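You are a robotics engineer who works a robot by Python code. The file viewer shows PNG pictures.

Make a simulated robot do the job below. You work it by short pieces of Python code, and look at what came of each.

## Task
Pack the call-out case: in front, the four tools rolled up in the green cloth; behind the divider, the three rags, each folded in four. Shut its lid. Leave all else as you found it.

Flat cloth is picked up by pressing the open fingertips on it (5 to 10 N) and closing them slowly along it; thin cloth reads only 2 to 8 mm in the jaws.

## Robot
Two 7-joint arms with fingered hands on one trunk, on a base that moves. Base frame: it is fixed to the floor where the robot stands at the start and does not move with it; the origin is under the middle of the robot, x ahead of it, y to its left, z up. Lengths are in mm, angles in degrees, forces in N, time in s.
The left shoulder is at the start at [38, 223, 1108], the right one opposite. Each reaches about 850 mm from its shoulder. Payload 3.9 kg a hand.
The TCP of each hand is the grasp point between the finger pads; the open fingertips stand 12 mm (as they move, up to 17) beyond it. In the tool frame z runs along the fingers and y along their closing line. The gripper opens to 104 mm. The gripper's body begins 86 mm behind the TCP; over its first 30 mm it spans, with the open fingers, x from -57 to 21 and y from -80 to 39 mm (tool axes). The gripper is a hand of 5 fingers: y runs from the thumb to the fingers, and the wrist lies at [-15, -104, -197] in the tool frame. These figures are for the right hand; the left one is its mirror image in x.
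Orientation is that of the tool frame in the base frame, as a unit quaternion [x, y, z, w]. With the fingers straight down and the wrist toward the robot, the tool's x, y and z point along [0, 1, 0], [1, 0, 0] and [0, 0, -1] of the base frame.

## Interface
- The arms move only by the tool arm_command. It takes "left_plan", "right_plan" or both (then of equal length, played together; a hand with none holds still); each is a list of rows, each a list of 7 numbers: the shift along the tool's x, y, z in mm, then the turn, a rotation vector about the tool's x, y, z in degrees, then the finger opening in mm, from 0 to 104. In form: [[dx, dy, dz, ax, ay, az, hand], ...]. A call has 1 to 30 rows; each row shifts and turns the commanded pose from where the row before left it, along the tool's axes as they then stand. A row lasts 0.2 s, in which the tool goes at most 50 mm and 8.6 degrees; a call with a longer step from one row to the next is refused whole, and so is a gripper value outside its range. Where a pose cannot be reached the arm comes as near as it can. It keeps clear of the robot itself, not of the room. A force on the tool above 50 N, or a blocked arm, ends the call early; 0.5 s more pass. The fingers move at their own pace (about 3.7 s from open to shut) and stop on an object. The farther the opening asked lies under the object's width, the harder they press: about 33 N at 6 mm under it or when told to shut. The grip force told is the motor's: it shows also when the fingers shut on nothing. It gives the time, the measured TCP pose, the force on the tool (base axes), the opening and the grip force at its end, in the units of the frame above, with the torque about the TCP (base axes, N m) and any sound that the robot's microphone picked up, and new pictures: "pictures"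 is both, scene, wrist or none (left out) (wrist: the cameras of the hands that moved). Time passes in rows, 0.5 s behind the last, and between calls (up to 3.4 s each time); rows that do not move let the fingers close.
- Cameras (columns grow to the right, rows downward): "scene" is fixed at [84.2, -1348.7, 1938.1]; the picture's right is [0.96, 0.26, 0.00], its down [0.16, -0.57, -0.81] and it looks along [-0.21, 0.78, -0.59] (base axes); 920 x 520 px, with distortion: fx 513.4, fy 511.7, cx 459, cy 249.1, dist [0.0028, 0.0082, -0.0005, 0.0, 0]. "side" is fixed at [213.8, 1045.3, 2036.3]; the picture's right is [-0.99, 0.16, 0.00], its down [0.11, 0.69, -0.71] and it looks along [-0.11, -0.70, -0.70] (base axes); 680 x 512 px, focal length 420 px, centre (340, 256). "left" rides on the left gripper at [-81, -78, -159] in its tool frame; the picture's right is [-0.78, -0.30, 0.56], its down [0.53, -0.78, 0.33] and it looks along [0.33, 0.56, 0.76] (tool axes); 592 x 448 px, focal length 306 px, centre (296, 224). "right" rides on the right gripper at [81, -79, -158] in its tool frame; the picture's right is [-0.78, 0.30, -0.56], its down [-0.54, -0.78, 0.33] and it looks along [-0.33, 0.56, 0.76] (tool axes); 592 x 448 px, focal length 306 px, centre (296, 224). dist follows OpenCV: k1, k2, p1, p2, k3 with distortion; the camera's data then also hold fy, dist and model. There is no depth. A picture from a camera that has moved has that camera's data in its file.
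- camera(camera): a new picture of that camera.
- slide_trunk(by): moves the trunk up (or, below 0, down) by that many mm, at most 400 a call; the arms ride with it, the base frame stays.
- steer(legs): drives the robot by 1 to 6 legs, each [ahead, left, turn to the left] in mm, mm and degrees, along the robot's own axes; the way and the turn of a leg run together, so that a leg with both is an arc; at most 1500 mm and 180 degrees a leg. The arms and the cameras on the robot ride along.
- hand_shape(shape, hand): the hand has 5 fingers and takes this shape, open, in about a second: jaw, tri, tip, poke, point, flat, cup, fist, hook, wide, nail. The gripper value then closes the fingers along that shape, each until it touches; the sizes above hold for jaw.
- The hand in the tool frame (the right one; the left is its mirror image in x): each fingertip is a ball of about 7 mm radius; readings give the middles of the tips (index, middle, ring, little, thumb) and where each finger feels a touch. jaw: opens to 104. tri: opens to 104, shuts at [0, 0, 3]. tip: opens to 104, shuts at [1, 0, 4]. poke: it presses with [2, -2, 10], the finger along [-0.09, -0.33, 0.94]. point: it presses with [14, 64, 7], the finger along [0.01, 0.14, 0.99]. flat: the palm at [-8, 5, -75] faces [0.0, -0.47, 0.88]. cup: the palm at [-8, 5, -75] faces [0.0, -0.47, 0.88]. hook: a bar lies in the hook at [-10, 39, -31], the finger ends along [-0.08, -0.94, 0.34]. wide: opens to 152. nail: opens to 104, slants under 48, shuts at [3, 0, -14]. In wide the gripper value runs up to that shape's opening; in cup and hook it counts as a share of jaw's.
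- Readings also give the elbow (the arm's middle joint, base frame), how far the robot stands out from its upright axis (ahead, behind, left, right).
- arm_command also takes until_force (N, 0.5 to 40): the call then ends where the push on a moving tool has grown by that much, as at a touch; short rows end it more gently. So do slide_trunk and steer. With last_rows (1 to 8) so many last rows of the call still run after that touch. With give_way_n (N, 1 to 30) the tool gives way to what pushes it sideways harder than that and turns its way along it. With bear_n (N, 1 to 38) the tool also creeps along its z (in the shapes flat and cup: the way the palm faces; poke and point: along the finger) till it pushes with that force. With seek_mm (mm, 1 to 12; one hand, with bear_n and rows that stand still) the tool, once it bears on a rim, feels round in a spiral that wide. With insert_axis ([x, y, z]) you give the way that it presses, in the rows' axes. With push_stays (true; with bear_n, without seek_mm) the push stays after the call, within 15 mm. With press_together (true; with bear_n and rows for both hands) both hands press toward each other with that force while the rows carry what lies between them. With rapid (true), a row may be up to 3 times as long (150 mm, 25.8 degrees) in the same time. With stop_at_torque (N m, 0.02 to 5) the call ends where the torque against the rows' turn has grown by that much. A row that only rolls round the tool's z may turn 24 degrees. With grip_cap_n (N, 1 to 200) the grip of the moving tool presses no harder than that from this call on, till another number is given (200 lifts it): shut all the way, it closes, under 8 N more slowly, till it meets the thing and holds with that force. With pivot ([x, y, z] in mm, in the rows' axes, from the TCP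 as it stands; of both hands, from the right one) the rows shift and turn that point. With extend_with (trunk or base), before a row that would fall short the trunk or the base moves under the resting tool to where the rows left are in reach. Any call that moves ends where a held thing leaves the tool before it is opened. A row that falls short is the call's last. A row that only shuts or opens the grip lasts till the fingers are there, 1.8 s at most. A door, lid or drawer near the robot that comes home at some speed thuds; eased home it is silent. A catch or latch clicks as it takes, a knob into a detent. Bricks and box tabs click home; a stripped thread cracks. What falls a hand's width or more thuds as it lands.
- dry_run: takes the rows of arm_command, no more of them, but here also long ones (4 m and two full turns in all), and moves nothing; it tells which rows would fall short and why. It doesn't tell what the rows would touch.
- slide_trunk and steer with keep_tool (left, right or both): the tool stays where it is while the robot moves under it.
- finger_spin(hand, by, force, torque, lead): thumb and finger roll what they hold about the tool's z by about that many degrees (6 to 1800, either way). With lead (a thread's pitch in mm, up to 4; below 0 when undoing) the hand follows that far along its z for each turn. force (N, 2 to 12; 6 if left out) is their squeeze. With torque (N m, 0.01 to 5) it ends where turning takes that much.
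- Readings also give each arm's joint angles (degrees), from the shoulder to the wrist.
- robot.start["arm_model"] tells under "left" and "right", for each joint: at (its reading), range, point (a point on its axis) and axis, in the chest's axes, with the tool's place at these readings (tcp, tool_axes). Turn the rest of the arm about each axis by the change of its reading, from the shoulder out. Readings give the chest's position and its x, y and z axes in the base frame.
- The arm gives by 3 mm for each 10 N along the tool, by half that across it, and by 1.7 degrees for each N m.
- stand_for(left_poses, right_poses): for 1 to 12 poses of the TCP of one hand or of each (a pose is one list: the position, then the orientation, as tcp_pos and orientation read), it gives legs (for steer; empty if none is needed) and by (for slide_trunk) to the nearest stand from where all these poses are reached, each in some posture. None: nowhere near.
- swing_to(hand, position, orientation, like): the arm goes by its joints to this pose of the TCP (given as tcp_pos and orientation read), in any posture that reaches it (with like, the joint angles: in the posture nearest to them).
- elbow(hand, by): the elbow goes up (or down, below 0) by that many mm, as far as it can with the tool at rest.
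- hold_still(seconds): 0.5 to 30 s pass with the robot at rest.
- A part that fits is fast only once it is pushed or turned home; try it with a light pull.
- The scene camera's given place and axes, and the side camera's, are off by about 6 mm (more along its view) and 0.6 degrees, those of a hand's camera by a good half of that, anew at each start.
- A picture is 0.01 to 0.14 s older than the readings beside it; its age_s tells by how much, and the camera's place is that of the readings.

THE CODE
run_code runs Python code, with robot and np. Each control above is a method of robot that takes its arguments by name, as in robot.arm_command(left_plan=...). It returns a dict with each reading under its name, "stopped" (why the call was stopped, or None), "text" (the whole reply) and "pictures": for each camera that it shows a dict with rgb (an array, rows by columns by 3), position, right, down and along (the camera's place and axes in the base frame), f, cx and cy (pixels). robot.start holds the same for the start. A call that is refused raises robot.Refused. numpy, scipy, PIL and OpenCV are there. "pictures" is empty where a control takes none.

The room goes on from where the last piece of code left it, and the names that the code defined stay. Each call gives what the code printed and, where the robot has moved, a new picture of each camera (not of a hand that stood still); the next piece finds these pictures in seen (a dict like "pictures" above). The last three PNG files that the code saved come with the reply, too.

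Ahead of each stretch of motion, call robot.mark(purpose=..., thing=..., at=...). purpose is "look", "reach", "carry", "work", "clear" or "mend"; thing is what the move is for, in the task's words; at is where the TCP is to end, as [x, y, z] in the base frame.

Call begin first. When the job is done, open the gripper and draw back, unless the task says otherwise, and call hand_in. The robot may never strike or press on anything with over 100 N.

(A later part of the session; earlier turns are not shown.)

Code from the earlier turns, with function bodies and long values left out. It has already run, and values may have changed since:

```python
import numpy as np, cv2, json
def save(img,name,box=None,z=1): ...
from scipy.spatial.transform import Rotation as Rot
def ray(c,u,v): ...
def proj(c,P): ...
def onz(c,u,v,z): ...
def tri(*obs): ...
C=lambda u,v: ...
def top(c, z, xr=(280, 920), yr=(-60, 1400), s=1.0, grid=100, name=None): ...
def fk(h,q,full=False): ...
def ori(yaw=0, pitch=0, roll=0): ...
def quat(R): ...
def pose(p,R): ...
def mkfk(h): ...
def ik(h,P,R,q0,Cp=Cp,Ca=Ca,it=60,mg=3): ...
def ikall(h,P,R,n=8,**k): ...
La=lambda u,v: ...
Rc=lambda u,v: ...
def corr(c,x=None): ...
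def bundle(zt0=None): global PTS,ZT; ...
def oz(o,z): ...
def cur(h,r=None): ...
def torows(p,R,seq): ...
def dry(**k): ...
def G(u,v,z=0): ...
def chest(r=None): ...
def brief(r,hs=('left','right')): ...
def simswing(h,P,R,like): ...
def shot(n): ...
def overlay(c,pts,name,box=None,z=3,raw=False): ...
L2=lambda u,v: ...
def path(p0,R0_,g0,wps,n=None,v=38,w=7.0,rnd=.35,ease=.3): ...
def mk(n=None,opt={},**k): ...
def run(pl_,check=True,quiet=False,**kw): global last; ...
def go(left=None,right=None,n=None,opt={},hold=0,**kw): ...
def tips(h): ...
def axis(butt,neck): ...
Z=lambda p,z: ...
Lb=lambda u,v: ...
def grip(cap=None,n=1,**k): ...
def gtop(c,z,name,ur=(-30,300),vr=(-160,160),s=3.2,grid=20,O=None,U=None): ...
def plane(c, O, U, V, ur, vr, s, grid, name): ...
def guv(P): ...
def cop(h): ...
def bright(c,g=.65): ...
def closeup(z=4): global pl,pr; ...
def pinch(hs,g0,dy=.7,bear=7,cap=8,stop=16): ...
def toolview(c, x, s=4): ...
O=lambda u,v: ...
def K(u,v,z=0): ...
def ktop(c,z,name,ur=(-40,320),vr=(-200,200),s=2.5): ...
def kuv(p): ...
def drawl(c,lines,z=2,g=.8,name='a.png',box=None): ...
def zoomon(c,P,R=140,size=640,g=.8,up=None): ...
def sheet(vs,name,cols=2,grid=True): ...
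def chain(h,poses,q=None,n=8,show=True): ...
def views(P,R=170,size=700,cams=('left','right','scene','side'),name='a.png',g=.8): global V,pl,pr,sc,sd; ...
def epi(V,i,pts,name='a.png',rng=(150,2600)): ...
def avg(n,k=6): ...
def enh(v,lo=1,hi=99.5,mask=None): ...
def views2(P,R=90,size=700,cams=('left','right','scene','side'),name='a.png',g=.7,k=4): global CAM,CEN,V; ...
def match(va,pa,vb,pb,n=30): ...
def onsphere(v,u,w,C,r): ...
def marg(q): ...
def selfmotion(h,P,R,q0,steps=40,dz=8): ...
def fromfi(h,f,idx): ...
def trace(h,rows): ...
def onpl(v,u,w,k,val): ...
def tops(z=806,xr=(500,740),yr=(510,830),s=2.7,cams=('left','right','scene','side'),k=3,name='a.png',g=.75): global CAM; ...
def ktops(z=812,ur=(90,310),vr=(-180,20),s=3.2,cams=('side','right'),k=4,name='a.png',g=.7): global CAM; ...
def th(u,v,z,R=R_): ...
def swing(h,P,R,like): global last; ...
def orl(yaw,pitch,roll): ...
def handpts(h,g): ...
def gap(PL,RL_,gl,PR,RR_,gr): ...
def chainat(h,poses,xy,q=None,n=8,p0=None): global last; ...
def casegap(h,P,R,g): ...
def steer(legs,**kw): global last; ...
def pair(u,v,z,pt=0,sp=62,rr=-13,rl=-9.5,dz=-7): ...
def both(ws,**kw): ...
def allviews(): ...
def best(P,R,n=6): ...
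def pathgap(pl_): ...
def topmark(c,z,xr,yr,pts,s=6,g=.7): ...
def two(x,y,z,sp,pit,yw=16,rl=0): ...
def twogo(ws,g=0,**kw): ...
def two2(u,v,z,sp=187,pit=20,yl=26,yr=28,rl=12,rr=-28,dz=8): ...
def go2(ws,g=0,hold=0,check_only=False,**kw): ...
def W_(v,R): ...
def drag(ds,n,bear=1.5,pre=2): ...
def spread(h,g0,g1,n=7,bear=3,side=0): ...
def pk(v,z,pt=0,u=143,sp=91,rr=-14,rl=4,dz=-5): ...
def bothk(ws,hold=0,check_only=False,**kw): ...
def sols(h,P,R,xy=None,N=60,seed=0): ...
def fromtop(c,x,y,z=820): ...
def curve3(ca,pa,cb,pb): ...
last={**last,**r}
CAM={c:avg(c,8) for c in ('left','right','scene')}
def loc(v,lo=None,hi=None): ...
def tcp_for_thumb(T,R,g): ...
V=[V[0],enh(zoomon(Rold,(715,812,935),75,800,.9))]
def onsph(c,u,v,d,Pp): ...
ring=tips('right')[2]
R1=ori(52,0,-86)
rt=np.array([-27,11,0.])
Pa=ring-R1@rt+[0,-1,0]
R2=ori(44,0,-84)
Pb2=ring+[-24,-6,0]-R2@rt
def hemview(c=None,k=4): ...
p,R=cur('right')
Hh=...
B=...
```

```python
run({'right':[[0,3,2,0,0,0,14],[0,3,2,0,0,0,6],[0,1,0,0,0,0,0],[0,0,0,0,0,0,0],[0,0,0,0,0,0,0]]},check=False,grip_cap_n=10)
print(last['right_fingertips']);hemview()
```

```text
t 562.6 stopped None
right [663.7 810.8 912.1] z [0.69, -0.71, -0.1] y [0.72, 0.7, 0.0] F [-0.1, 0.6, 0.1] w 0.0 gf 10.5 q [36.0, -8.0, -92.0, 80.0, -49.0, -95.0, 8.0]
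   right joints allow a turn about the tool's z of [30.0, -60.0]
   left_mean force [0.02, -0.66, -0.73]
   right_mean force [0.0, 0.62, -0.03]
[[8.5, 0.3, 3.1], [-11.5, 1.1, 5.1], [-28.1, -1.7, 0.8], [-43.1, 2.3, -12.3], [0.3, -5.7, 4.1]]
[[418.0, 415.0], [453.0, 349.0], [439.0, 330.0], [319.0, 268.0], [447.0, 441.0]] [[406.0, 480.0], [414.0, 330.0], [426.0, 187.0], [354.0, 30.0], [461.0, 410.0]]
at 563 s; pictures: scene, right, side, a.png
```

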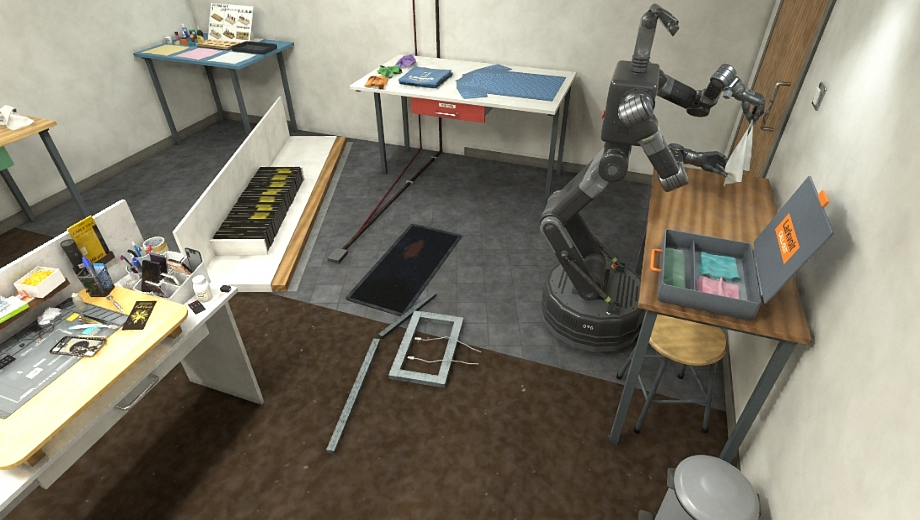

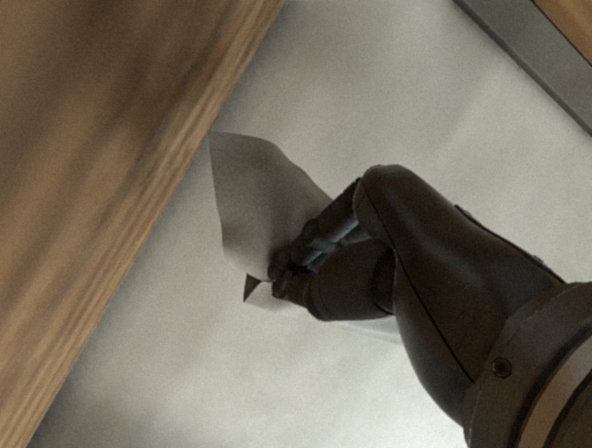

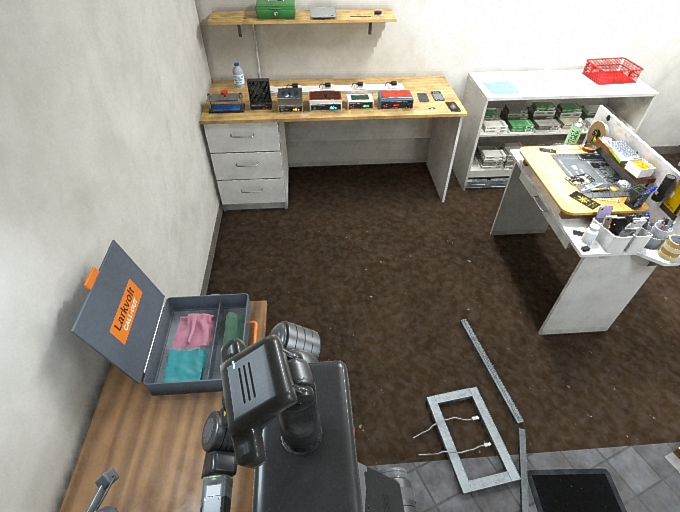

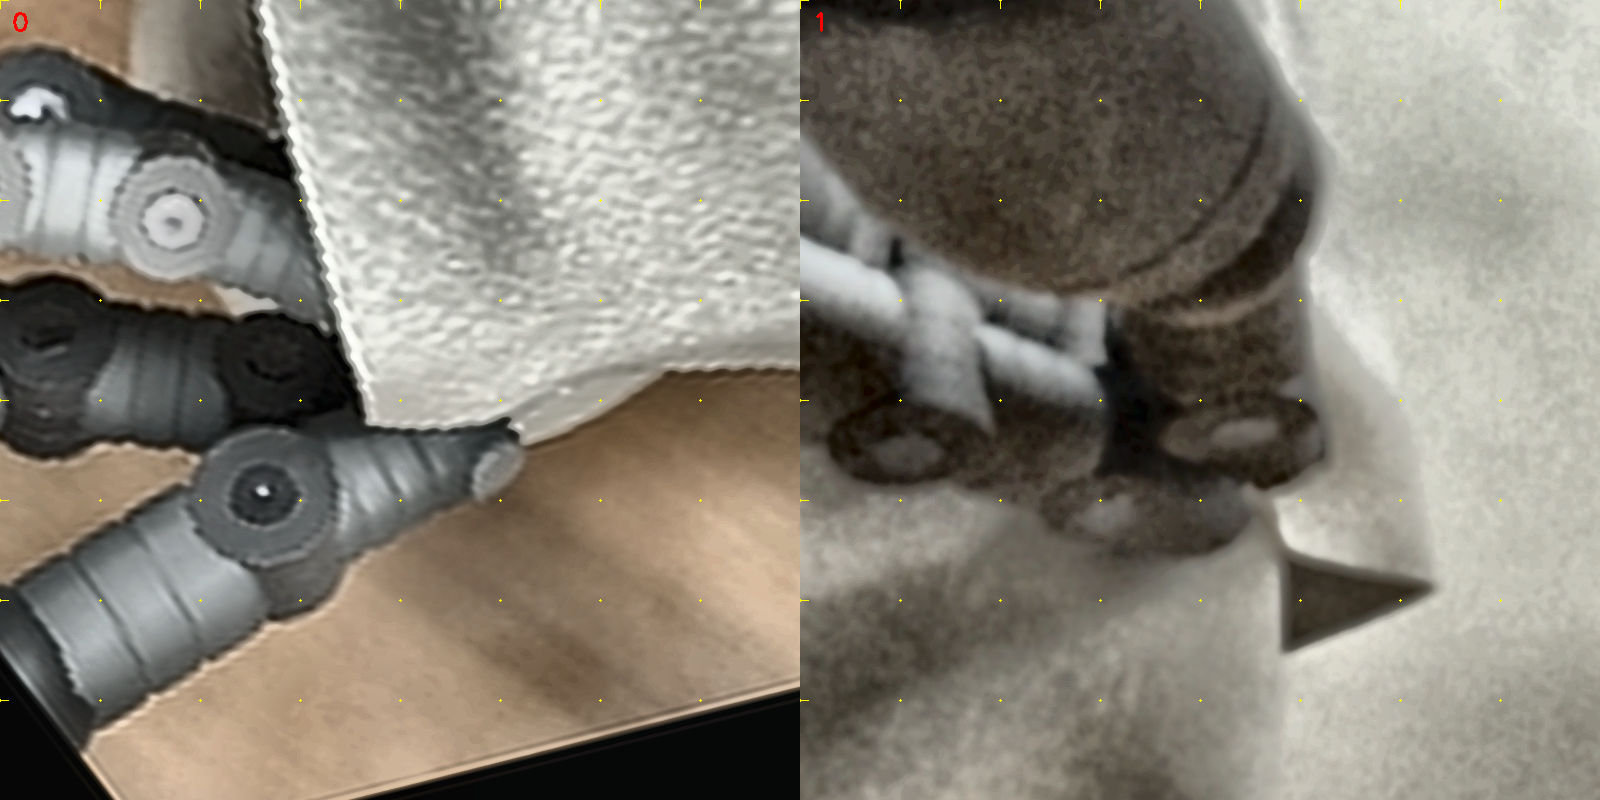

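```python
wr=[((635,772,928),ori(82,0,-68),0,6),((620,700,985),ori(130,-10,-42),0,7),((672,628,1068),ori(168,-20,-10),0,8)]
wl=[((703,845,1120),ori(-10,12,8),0,6),((698,850,1090),ori(-10,8,2),0,7),((690,845,1058),ori(-10,3,-5),0,8)]
pl_=mk(None,{},left=wl,right=wr);print(len(pl_['left']),pathgap(pl_))
chain('right',[w[:2] for w in wr]+[((560,635,1030),ori(172,-15,-8)),((720,622,900),ori(172,-20,-8)),((560,635,835),ori(172,-35,-8))])
chain('left',[w[:2] for w in wl]+[((578,853,1020),ori(-10,-10,-5)),((738,840,890),ori(-10,0,-5)),((578,853,835),ori(-10,-20,-5))])
print(robot.dry_run(left_plan=pl_['left'],right_plan=pl_['right'])['text'][:400])
def spacing(pl_):
    S={}
    for h in pl_:
        p,R=cur(h);S[h]=[]
        for row in pl_[h]:
            p=p+R@np.array(row[:3]);R=R@Rot.from_rotvec(row[3:6],degrees=True).as_matrix();S[h].append(p)
    return np.round(np.linalg.norm(np.array(S['left'])-np.array(S['right']),axis=1)).astype(int).tolist()
print(spacing(pl_))
```

```text
23 (19, 23, (np.float64(108.7), [-81.0, -79.0, -158.0], [-42.0, 20.0, -92.0]))
right [635. 772. 928.] q [46.0, 25.0, -94.0, 119.0, -27.0, -62.0, 4.0] err 0.0 elbow [ 438.  391. 1030.] wrist [ 445.  693. 1016.]
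right [620. 700. 985.] q [119.0, 27.0, -144.0, 118.0, 18.0, 8.0, 6.0] err 0.3 elbow [ 489.  368. 1371.] wrist [ 576.  564. 1157.]
right [ 672.  628. 1068.] q [130.0, 13.0, -144.0, 90.0, -21.0, 64.0, 36.0] err 0.3 elbow [ 484.  449. 1439.] wrist [ 698.  603. 1289.]
right [ 560.  635. 1030.] q [133.0, 15.0, -144.0, 112.0, -24.0, 53.0, 42.0] err 0.3 elbow [ 471.  437. 1451.] wrist [ 608.  615. 1248.]
right [720. 622. 900.] q [104.0, 8.0, -144.0, 71.0, -32.0, 59.0, 30.0] err 0.0 elbow [ 549.  472. 1306.] wrist [ 749.  605. 1121.]
right [560. 635. 835.] q [102.0, 14.0, -144.0, 116.0, -104.0, 33.0, 102.0] err 0.2 elbow [ 543.  437. 1293.] wrist [ 531.  626. 1057.]
left [ 703.  845. 1120.] q [61.0, 29.0, -47.0, 126.0, 29.0, -111.0, 49.0] err 0.1 elbow [ 535. 1102. 1114.] wrist [ 560.  858. 1291.]
left [ 698.  850. 1090.] q [55.0, 32.0, -43.0, 126.0, 33.0, -105.0, 50.0] err 0.1 elbow [ 514. 1119. 1092.] wrist [ 570.  881. 1271.]
left [ 690.  845. 1058.] q [49.0, 34.0, -39.0, 125.0, 38.0, -100.0, 51.0] err 0.1 elbow [ 495. 1127. 1071.] wrist [ 583.  897. 1247.]
left [ 578.  853. 1020.] q [43.0, 36.0, -41.0, 138.0, 47.0, -112.0, 63.0] err 0.3 elbow [ 472. 1140. 1055.] wrist [ 516.  897. 1230.]
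left [738. 840. 890.] q [37.0, 33.0, -49.0, 104.0, 27.0, -74.0, 47.0] err 0.0 elbow [ 456. 1123. 1026.] wrist [ 641.  890. 1085.]
left [578. 853. 835.] q [26.0, 38.0, -52.0, 119.0, 33.0, -88.0, 54.0] err 0.0 elbow [ 404. 1150. 1008.] wrist [ 553.  890. 1054.]
every row is in reach
left fingertips at the last pose, as now bent (base frame): [[694.0, 836.0, 1054.0], [690.0, 854.0, 1055.0], [694.0, 871.0, 1056.0], [699.0, 885.0, 1067.0], [686.0, 844.0, 1055.0]]
right fingertips at the last pose, as now bent (base frame): [[672.0, 622.0, 1062.0], [674.0, 639.0, 1064.0], [677.0, 655.0, 1072.0], [672.0, 669.0, 1085.0], [679.0, 628.0, 1066.0]]
[227, 225, 222, 221, 219, 217, 214, 210, 205, 201, 198, 197, 196, 195, 194, 194, 194, 196, 199, 203, 207, 213, 218]
at 564 s; pictures: scene, side
```

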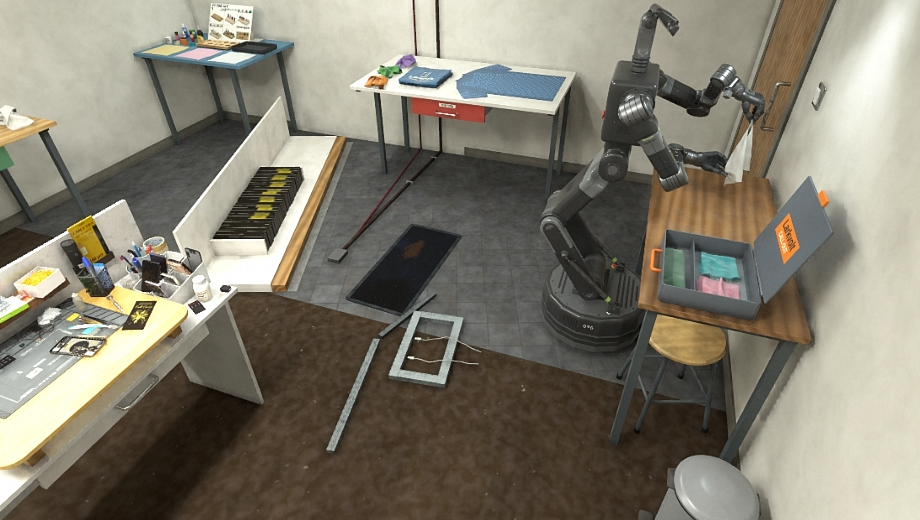

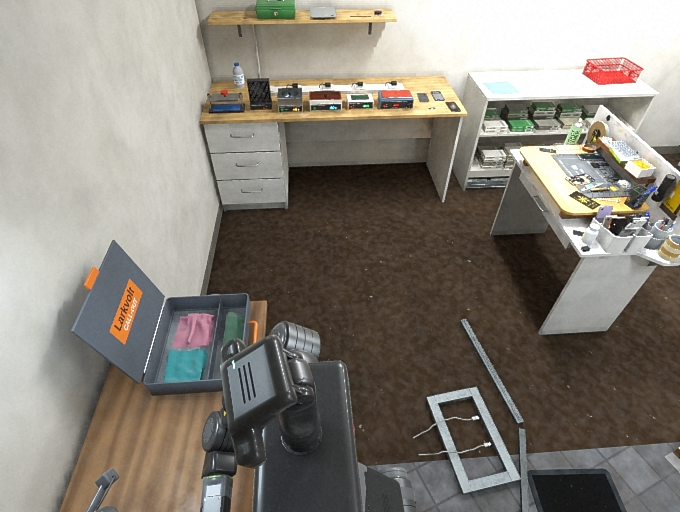

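```python
wr=[((615,805,935),ori(58,0,-58),0,5),((570,790,1000),ori(75,0,-25),0,6),((556,770,1068),ori(85,0,-3),0,6)]
wl=[((716,838,1118),ori(-30,12,6),0,5),((748,800,1088),ori(-62,6,2),0,6),((772,754,1058),ori(-94,2,-3),0,6)]
pl_=mk(None,{},left=wl,right=wr);print(len(pl_['left']),pathgap(pl_),spacing(pl_))
chain('right',[w[:2] for w in wr]);chain('left',[w[:2] for w in wl])
print(robot.dry_run(left_plan=pl_['left'],right_plan=pl_['right'])['text'][:200])
```

```text
19 (15, 19, (np.float64(92.3), [-81.0, -79.0, -158.0], [-42.0, 20.0, -92.0])) [225, 222, 218, 215, 213, 209, 204, 199, 196, 195, 195, 196, 197, 199, 201, 204, 208, 212, 217]
right [615. 805. 935.] q [34.0, 5.0, -83.0, 112.0, -27.0, -90.0, 0.0] err 0.0 elbow [415. 508. 974.] wrist [ 425.  801. 1052.]
right [ 570.  790. 1000.] q [37.0, 9.0, -56.0, 129.0, 25.0, -95.0, -11.0] err 0.0 elbow [433. 479. 991.] wrist [ 476.  707. 1185.]
right [ 556.  770. 1068.] q [45.0, 4.0, -37.0, 120.0, 61.0, -108.0, -12.0] err 0.0 elbow [ 473.  499. 1025.] wrist [ 552.  666. 1266.]
left [ 716.  838. 1118.] q [54.0, 33.0, -36.0, 123.0, 41.0, -95.0, 28.0] err 0.3 elbow [ 512. 1122. 1092.] wrist [ 589.  905. 1290.]
left [ 748.  800. 1088.] q [58.0, 28.0, -37.0, 99.0, 67.0, -84.0, -9.0] err 0.0 elbow [ 530. 1098. 1101.] wrist [ 697.  914. 1274.]
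left [ 772.  754. 1058.] q [68.0, 14.0, -42.0, 65.0, 83.0, -93.0, -48.0] err 0.0 elbow [ 570. 1017. 1137.] wrist [ 805.  863. 1250.]
every row is in reach
left fingertips at the last pose, as now bent (base frame): [[766.0, 748.0, 1054.0], [783.0, 753.0, 1055.0], [800.0, 751.0, 1057.0], [814.0, 748.0, 1068.0], [772.0, 756.0, 1055.0
at 564 s; pictures: scene, side
```

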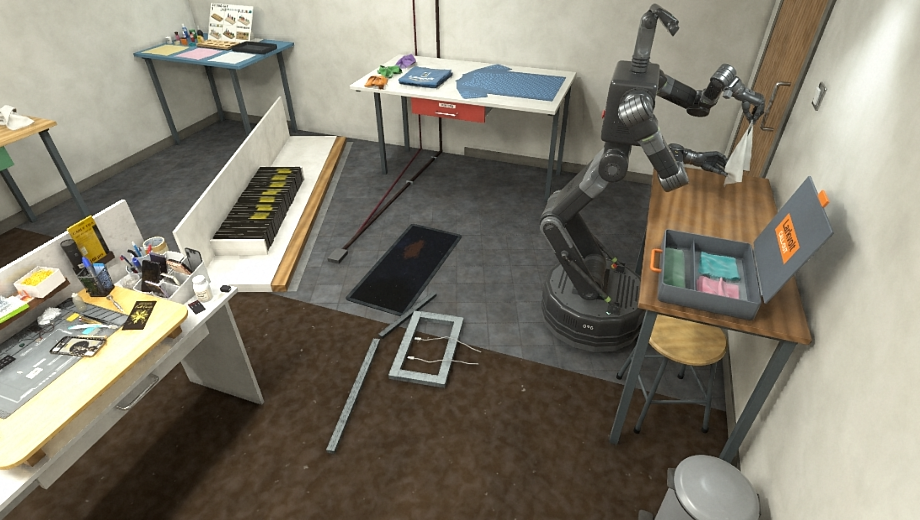

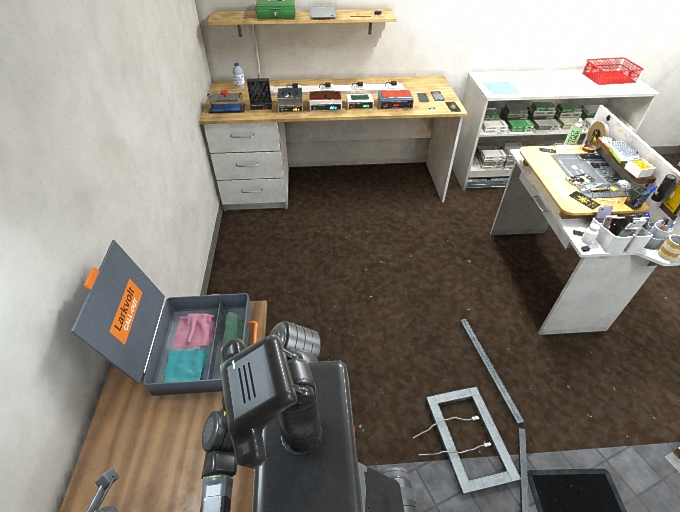

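```python
robot.mark(purpose="work",thing="white rag",at=[556,770,1068])
go(left=wl,right=wr,hold=3);print(last['right_elbow'],last['left_elbow'])
views2((665,760,950),R=190,size=600,cams=('left','right','scene','side'),name='a.png',k=4,g=1.)
```

```text
t 568.8 stopped None
left [ 772.7  752.2 1057.8] z [-0.05, -0.02, -1.0] y [-0.07, -1.0, 0.03] F [-0.2, -0.5, -0.1] w 0.0 gf 10.1 q [68.0, 14.0, -42.0, 66.0, 82.0, -93.0, -48.0]
right [ 555.6  769.5 1067.5] z [0.05, 0.0, -1.0] y [0.09, 1.0, 0.01] F [0.2, 0.2, -0.2] w 0.0 gf 10.1 q [53.0, 13.0, -45.0, 121.0, 68.0, -97.0, -6.0]
   right joints allow a turn about the tool's z of [150.0, -180.0]
   left_mean force [-0.04, -0.64, -0.21]
   right_mean force [0.09, 0.38, -0.22]
   left joints allow a turn about the tool's z of [40.0, -200.0]
[490.0, 450.0, 1059.0] [570.0, 1015.0, 1136.0]
at 570 s; pictures: scene, right, left, side, a.png
```

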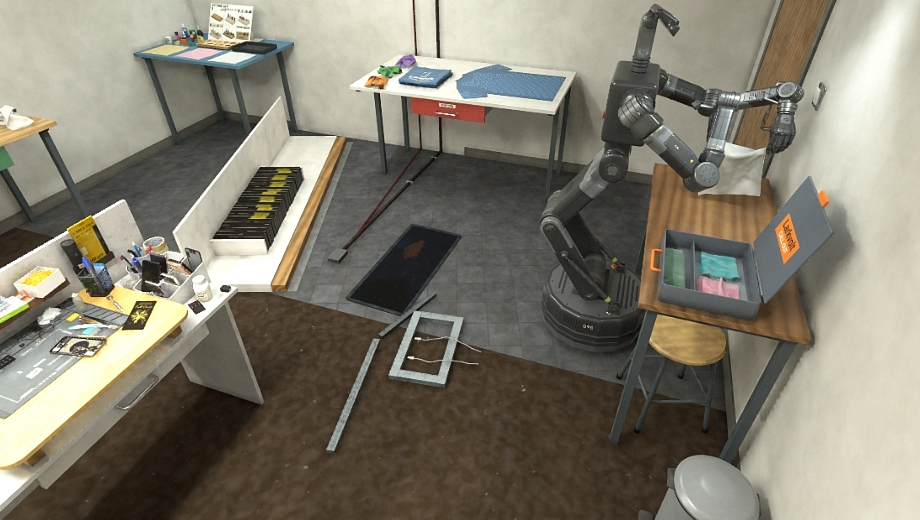

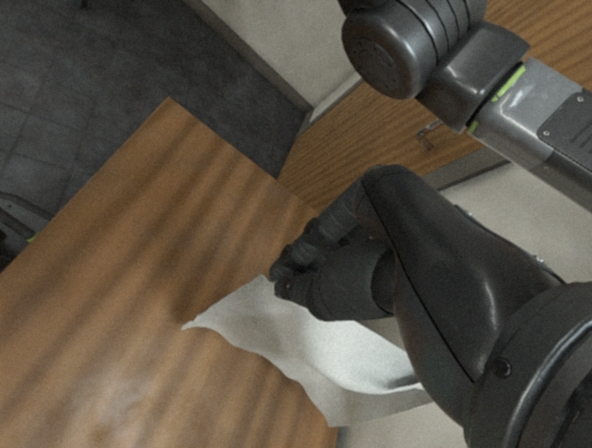

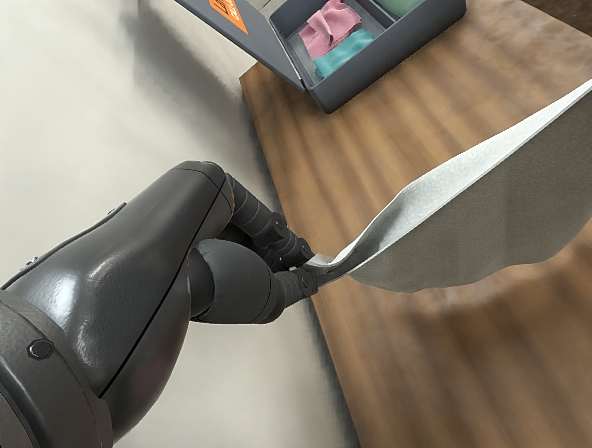

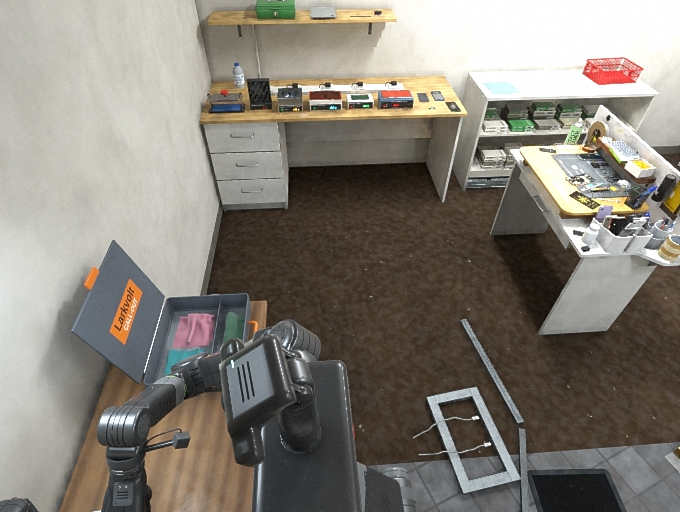

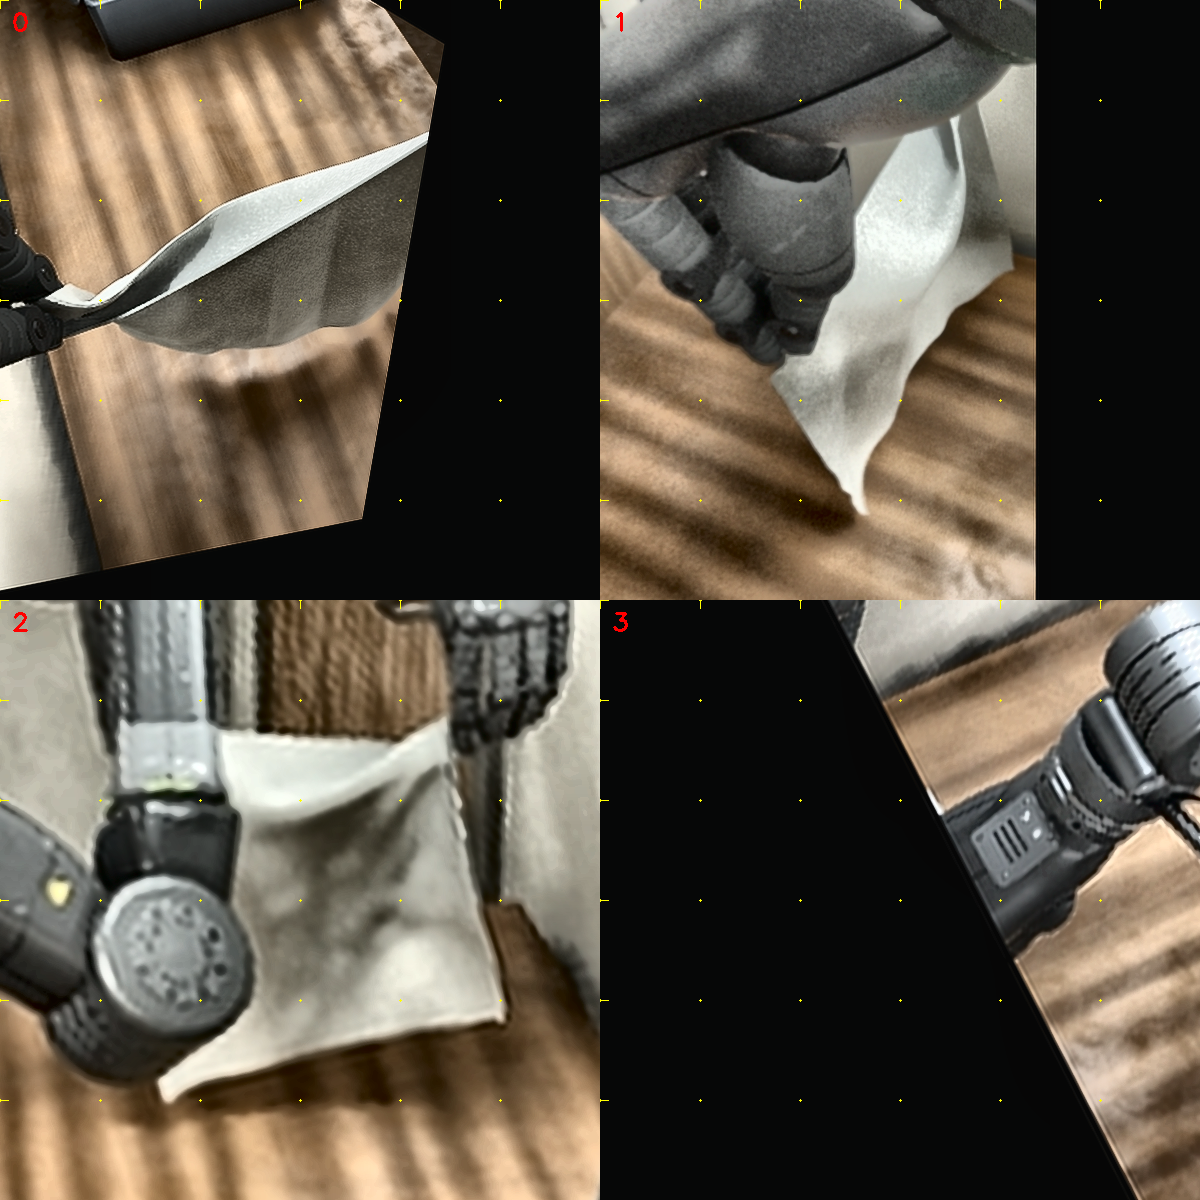

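```python
print('near',tri((V[1],266,513),(V[2],167,502)),'far',tri((V[1],413,268),(V[2],503,420)))
wr=[((553,715,1040),ori(85,0,-3),0,3),((557,770,1005),ori(85,-3,-3),0,3),((565,870,935),ori(85,-10,-3),0,4),((571,945,860),ori(85,-18,-3),0,4),((573,975,820),ori(85,-22,-3),0,3)]
wl=[((768,698,1005),ori(-92,0,-3),0,3),((773,752,975),ori(-86,-5,-3),0,3),((781,848,915),ori(-76,-15,-2),0,4),((787,917,855),ori(-67,-26,0),0,4),((789,946,823),ori(-62,-32,0),0,3)]
pl_=mk(None,{},left=wl,right=wr);print(len(pl_['left']),pathgap(pl_),spacing(pl_))
chain('right',[w[:2] for w in wr]);chain('left',[w[:2] for w in wl])
for h,w in (('left',wl[-1]),('right',wr[-1])):
    for g in (0,24):
        a=handpts(h,g);A=np.array(w[0])+a[:,:3]@w[1].T;print(h,g,(A[:,2]-a[:,3]).min().round(1))
print(robot.dry_run(left_plan=pl_['left'],right_plan=pl_['right'])['text'][:200])
sheet([enh(zoomon(CAM['left'],K(195,10,15),150,700,.8)),enh(zoomon(CAM['scene'],K(195,10,15),150,700,.8))],'a.png')
```

```text
near (array([573.5, 757.1, 819.3]), [2.3, 2.3]) far (array([779.9, 695.7, 879.9]), [1.1, 1.1])
19 (10, 19, (np.float64(69.1), [-81.0, -79.0, -158.0], [-39.0, -28.0, -118.0])) [218, 218, 218, 218, 219, 219, 219, 219, 218, 218, 218, 218, 218, 218, 218, 218, 218, 218, 218]
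right [ 553.  715. 1040.] q [46.0, 22.0, -41.0, 125.0, 71.0, -95.0, -12.0] err 0.1 elbow [ 457.  399. 1041.] wrist [ 548.  611. 1238.]
right [ 557.  770. 1005.] q [47.0, 14.0, -51.0, 119.0, 61.0, -94.0, -11.0] err 0.1 elbow [ 469.  444. 1032.] wrist [ 553.  676. 1208.]
right [565. 870. 935.] q [48.0, -2.0, -64.0, 99.0, 48.0, -89.0, -10.0] err 0.0 elbow [ 480.  536. 1029.] wrist [ 564.  801. 1148.]
right [571. 945. 860.] q [48.0, -17.0, -72.0, 71.0, 42.0, -81.0, -14.0] err 0.0 elbow [ 470.  624. 1041.] wrist [ 572.  907. 1080.]
right [573. 975. 820.] q [54.0, -20.0, -85.0, 60.0, 51.0, -70.0, -10.0] err 17.7 elbow [ 483.  640. 1066.] wrist [ 574.  928. 1040.]
left [ 768.  698. 1005.] q [65.0, 8.0, -46.0, 62.0, 76.0, -86.0, -46.0] err 0.1 elbow [ 566.  980. 1117.] wrist [ 797.  802. 1201.]
left [773. 752. 975.] q [62.0, 14.0, -47.0, 67.0, 73.0, -86.0, -42.0] err 0.1 elbow [ 557. 1015. 1103.] wrist [ 792.  841. 1179.]
left [781. 848. 915.] q [57.0, 22.0, -49.0, 69.0, 67.0, -85.0, -39.0] err 0.2 elbow [ 537. 1063. 1088.] wrist [ 790.  902. 1132.]
left [787. 917. 855.] q [56.0, 24.0, -53.0, 62.0, 60.0, -83.0, -36.0] err 0.2 elbow [ 530. 1072. 1082.] wrist [ 798.  930. 1078.]
left [789. 946. 823.] q [56.0, 22.0, -55.0, 53.0, 56.0, -82.0, -36.0] err 0.1 elbow [ 534. 1060. 1080.] wrist [ 810.  939. 1046.]
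left 0 807.9
left 24 801.5
right 0 805.4
right 24 800.9
right hand would fall short: row 18, 19 (row 18: the arm would meet the robot's body; short by 9.0 mm and 1.0 degrees; no clear posture reaches the last pose from here; it does with the base 71.0 mm a
at 570 s; pictures: scene, side, a.png
```

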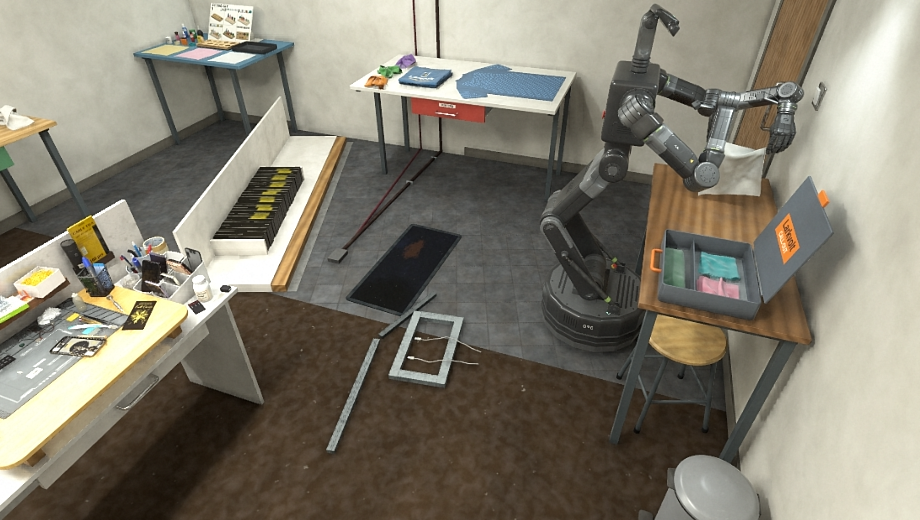

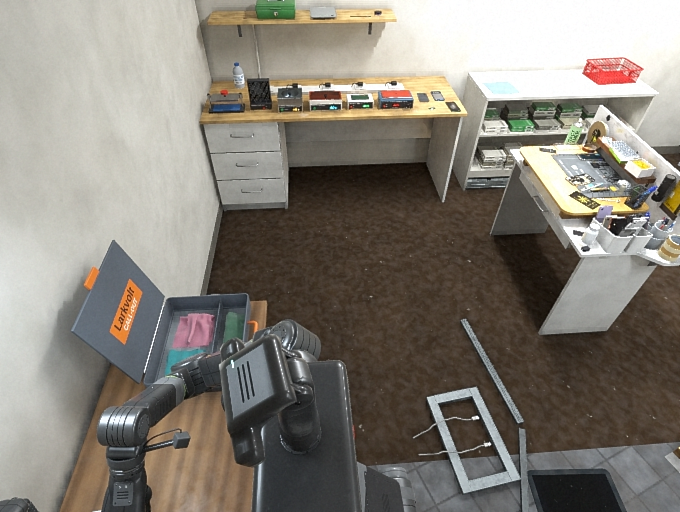

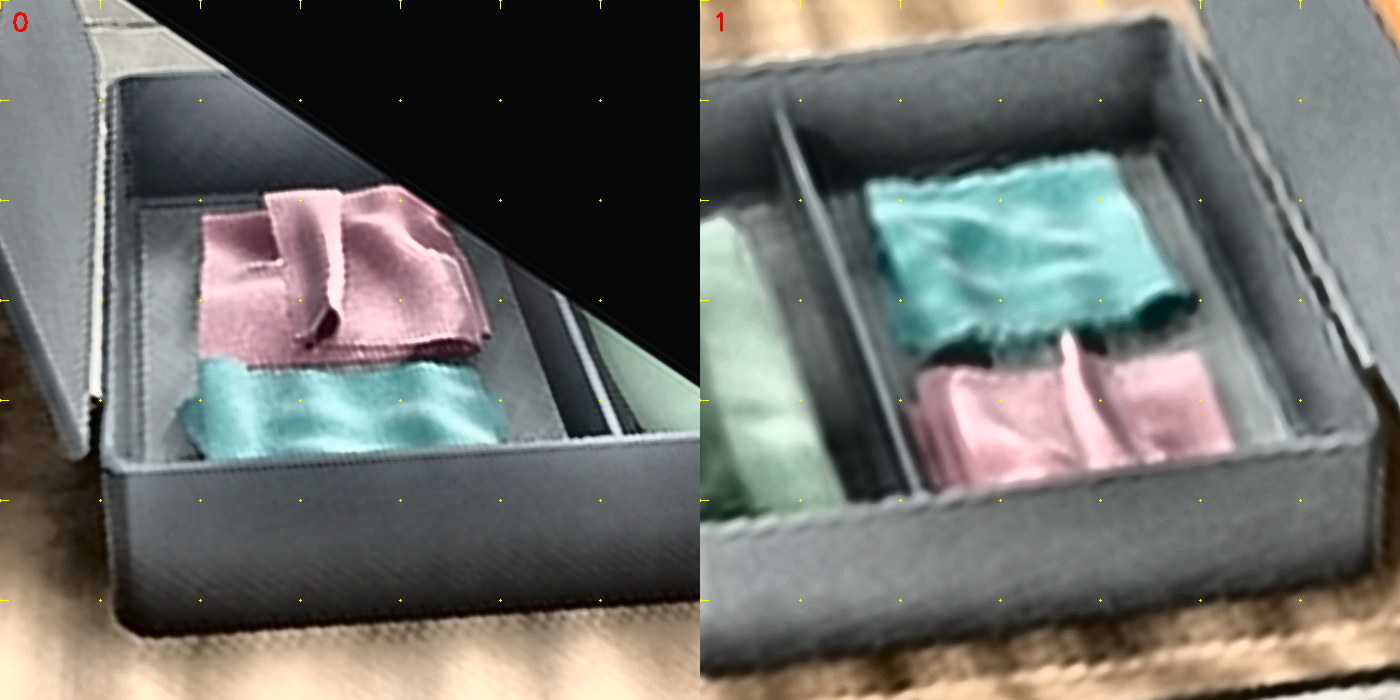

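```python
wr=[((558,655,1066),ori(85,0,-3),0,4),((556,648,1040),ori(85,0,-3),0,2),((556,695,1010),ori(85,-3,-3),0,3),((560,790,938),ori(85,-10,-3),0,4),((564,862,862),ori(85,-17,-3),0,4),((566,892,822),ori(85,-20,-3),0,3)]
wl=[((773,638,1030),ori(-94,0,-3),0,4),((769,631,998),ori(-92,0,-3),0,2),((771,677,975),ori(-86,-5,-3),0,3),((776,768,915),ori(-76,-15,-2),0,4),((780,835,856),ori(-67,-26,0),0,4),((782,863,825),ori(-62,-32,0),0,3)]
pl_=mk(None,{},left=wl,right=wr);print(len(pl_['left']),pathgap(pl_),spacing(pl_))
chain('right',[w[:2] for w in wr]);chain('left',[w[:2] for w in wl])
d=robot.dry_run(left_plan=pl_['left'],right_plan=pl_['right'])['text'];print(d[:200])
if 'short' not in d:
    robot.mark(purpose="work",thing="white rag",at=[566,892,822])
    run(pl_)
    tops(z=803,xr=(520,840),yr=(600,930),s=2.2,cams=('left','right','scene','side'),name='a.png',g=1.1)
```

```text
22 (12, 22, (np.float64(68.2), [-81.0, -79.0, -158.0], [-40.0, -12.0, -109.0])) [218, 218, 218, 218, 218, 218, 218, 218, 218, 218, 218, 218, 218, 218, 218, 218, 218, 218, 218, 218, 218, 218]
right [ 558.  655. 1066.] q [47.0, 29.0, -32.0, 126.0, 81.0, -98.0, -16.0] err 0.3 elbow [ 443.  359. 1056.] wrist [ 554.  551. 1264.]
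right [ 556.  648. 1040.] q [42.0, 32.0, -32.0, 127.0, 78.0, -96.0, -20.0] err 0.0 elbow [ 423.  350. 1043.] wrist [ 552.  544. 1238.]
right [ 556.  695. 1010.] q [43.0, 25.0, -42.0, 124.0, 69.0, -96.0, -17.0] err 0.1 elbow [ 439.  387. 1031.] wrist [ 552.  601. 1213.]
right [560. 790. 938.] q [43.0, 10.0, -58.0, 111.0, 52.0, -93.0, -14.0] err 0.0 elbow [ 459.  471. 1013.] wrist [ 559.  721. 1151.]
right [564. 862. 862.] q [43.0, -3.0, -68.0, 90.0, 42.0, -87.0, -15.0] err 0.3 elbow [ 460.  545. 1009.] wrist [ 565.  820. 1082.]
right [566. 892. 822.] q [42.0, -9.0, -72.0, 78.0, 39.0, -82.0, -16.0] err 0.1 elbow [ 455.  582. 1010.] wrist [ 568.  861. 1044.]
left [ 773.  638. 1030.] q [72.0, -2.0, -47.0, 50.0, 76.0, -85.0, -48.0] err 0.3 elbow [ 575.  923. 1152.] wrist [ 805.  740. 1226.]
left [769. 631. 998.] q [68.0, -2.0, -48.0, 51.0, 74.0, -81.0, -47.0] err 0.0 elbow [ 569.  924. 1133.] wrist [ 798.  734. 1194.]
left [771. 677. 975.] q [65.0, 4.0, -50.0, 59.0, 71.0, -82.0, -40.0] err 0.1 elbow [ 566.  959. 1116.] wrist [ 790.  765. 1179.]
left [776. 768. 915.] q [60.0, 13.0, -53.0, 65.0, 64.0, -83.0, -33.0] err 0.1 elbow [ 552. 1011. 1092.] wrist [ 785.  822. 1132.]
left [780. 835. 856.] q [58.0, 16.0, -57.0, 60.0, 58.0, -82.0, -29.0] err 0.2 elbow [ 545. 1024. 1083.] wrist [ 791.  848. 1079.]
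left [782. 863. 825.] q [58.0, 14.0, -59.0, 52.0, 55.0, -81.0, -28.0] err 0.1 elbow [ 546. 1013. 1082.] wrist [ 803.  856. 1048.]
every row is in reach
left fingertips at the last pose, as now bent (base frame): [[776.0, 857.0, 818.0], [790.0, 870.0, 824.0], [806.0, 876.0, 825.0], [822.0, 875.0, 834.0], [779.0, 865.0, 824.0]]
ri
t 575.3 stopped None
left [781.5 863.  824.4] z [-0.25, 0.46, -0.85] y [0.39, -0.75, -0.52] F [-0.4, -0.8, -0.2] w 0.0 gf 9.6 q [59.0, 15.0, -62.0, 52.0, 58.0, -80.0, -27.0]
right [566.8 892.  821.6] z [0.03, -0.35, -0.94] y [0.08, 0.93, -0.35] F [0.0, 0.1, 0.0] w 0.0 gf 10.0 q [52.0, -7.0, -83.0, 78.0, 50.0, -75.0, -8.0]
   right joints allow a turn about the tool's z of [60.0, -30.0]
   left joints allow a turn about the tool's z of [20.0, -60.0]
at 575 s; pictures: scene, right, left, side, a.png
```

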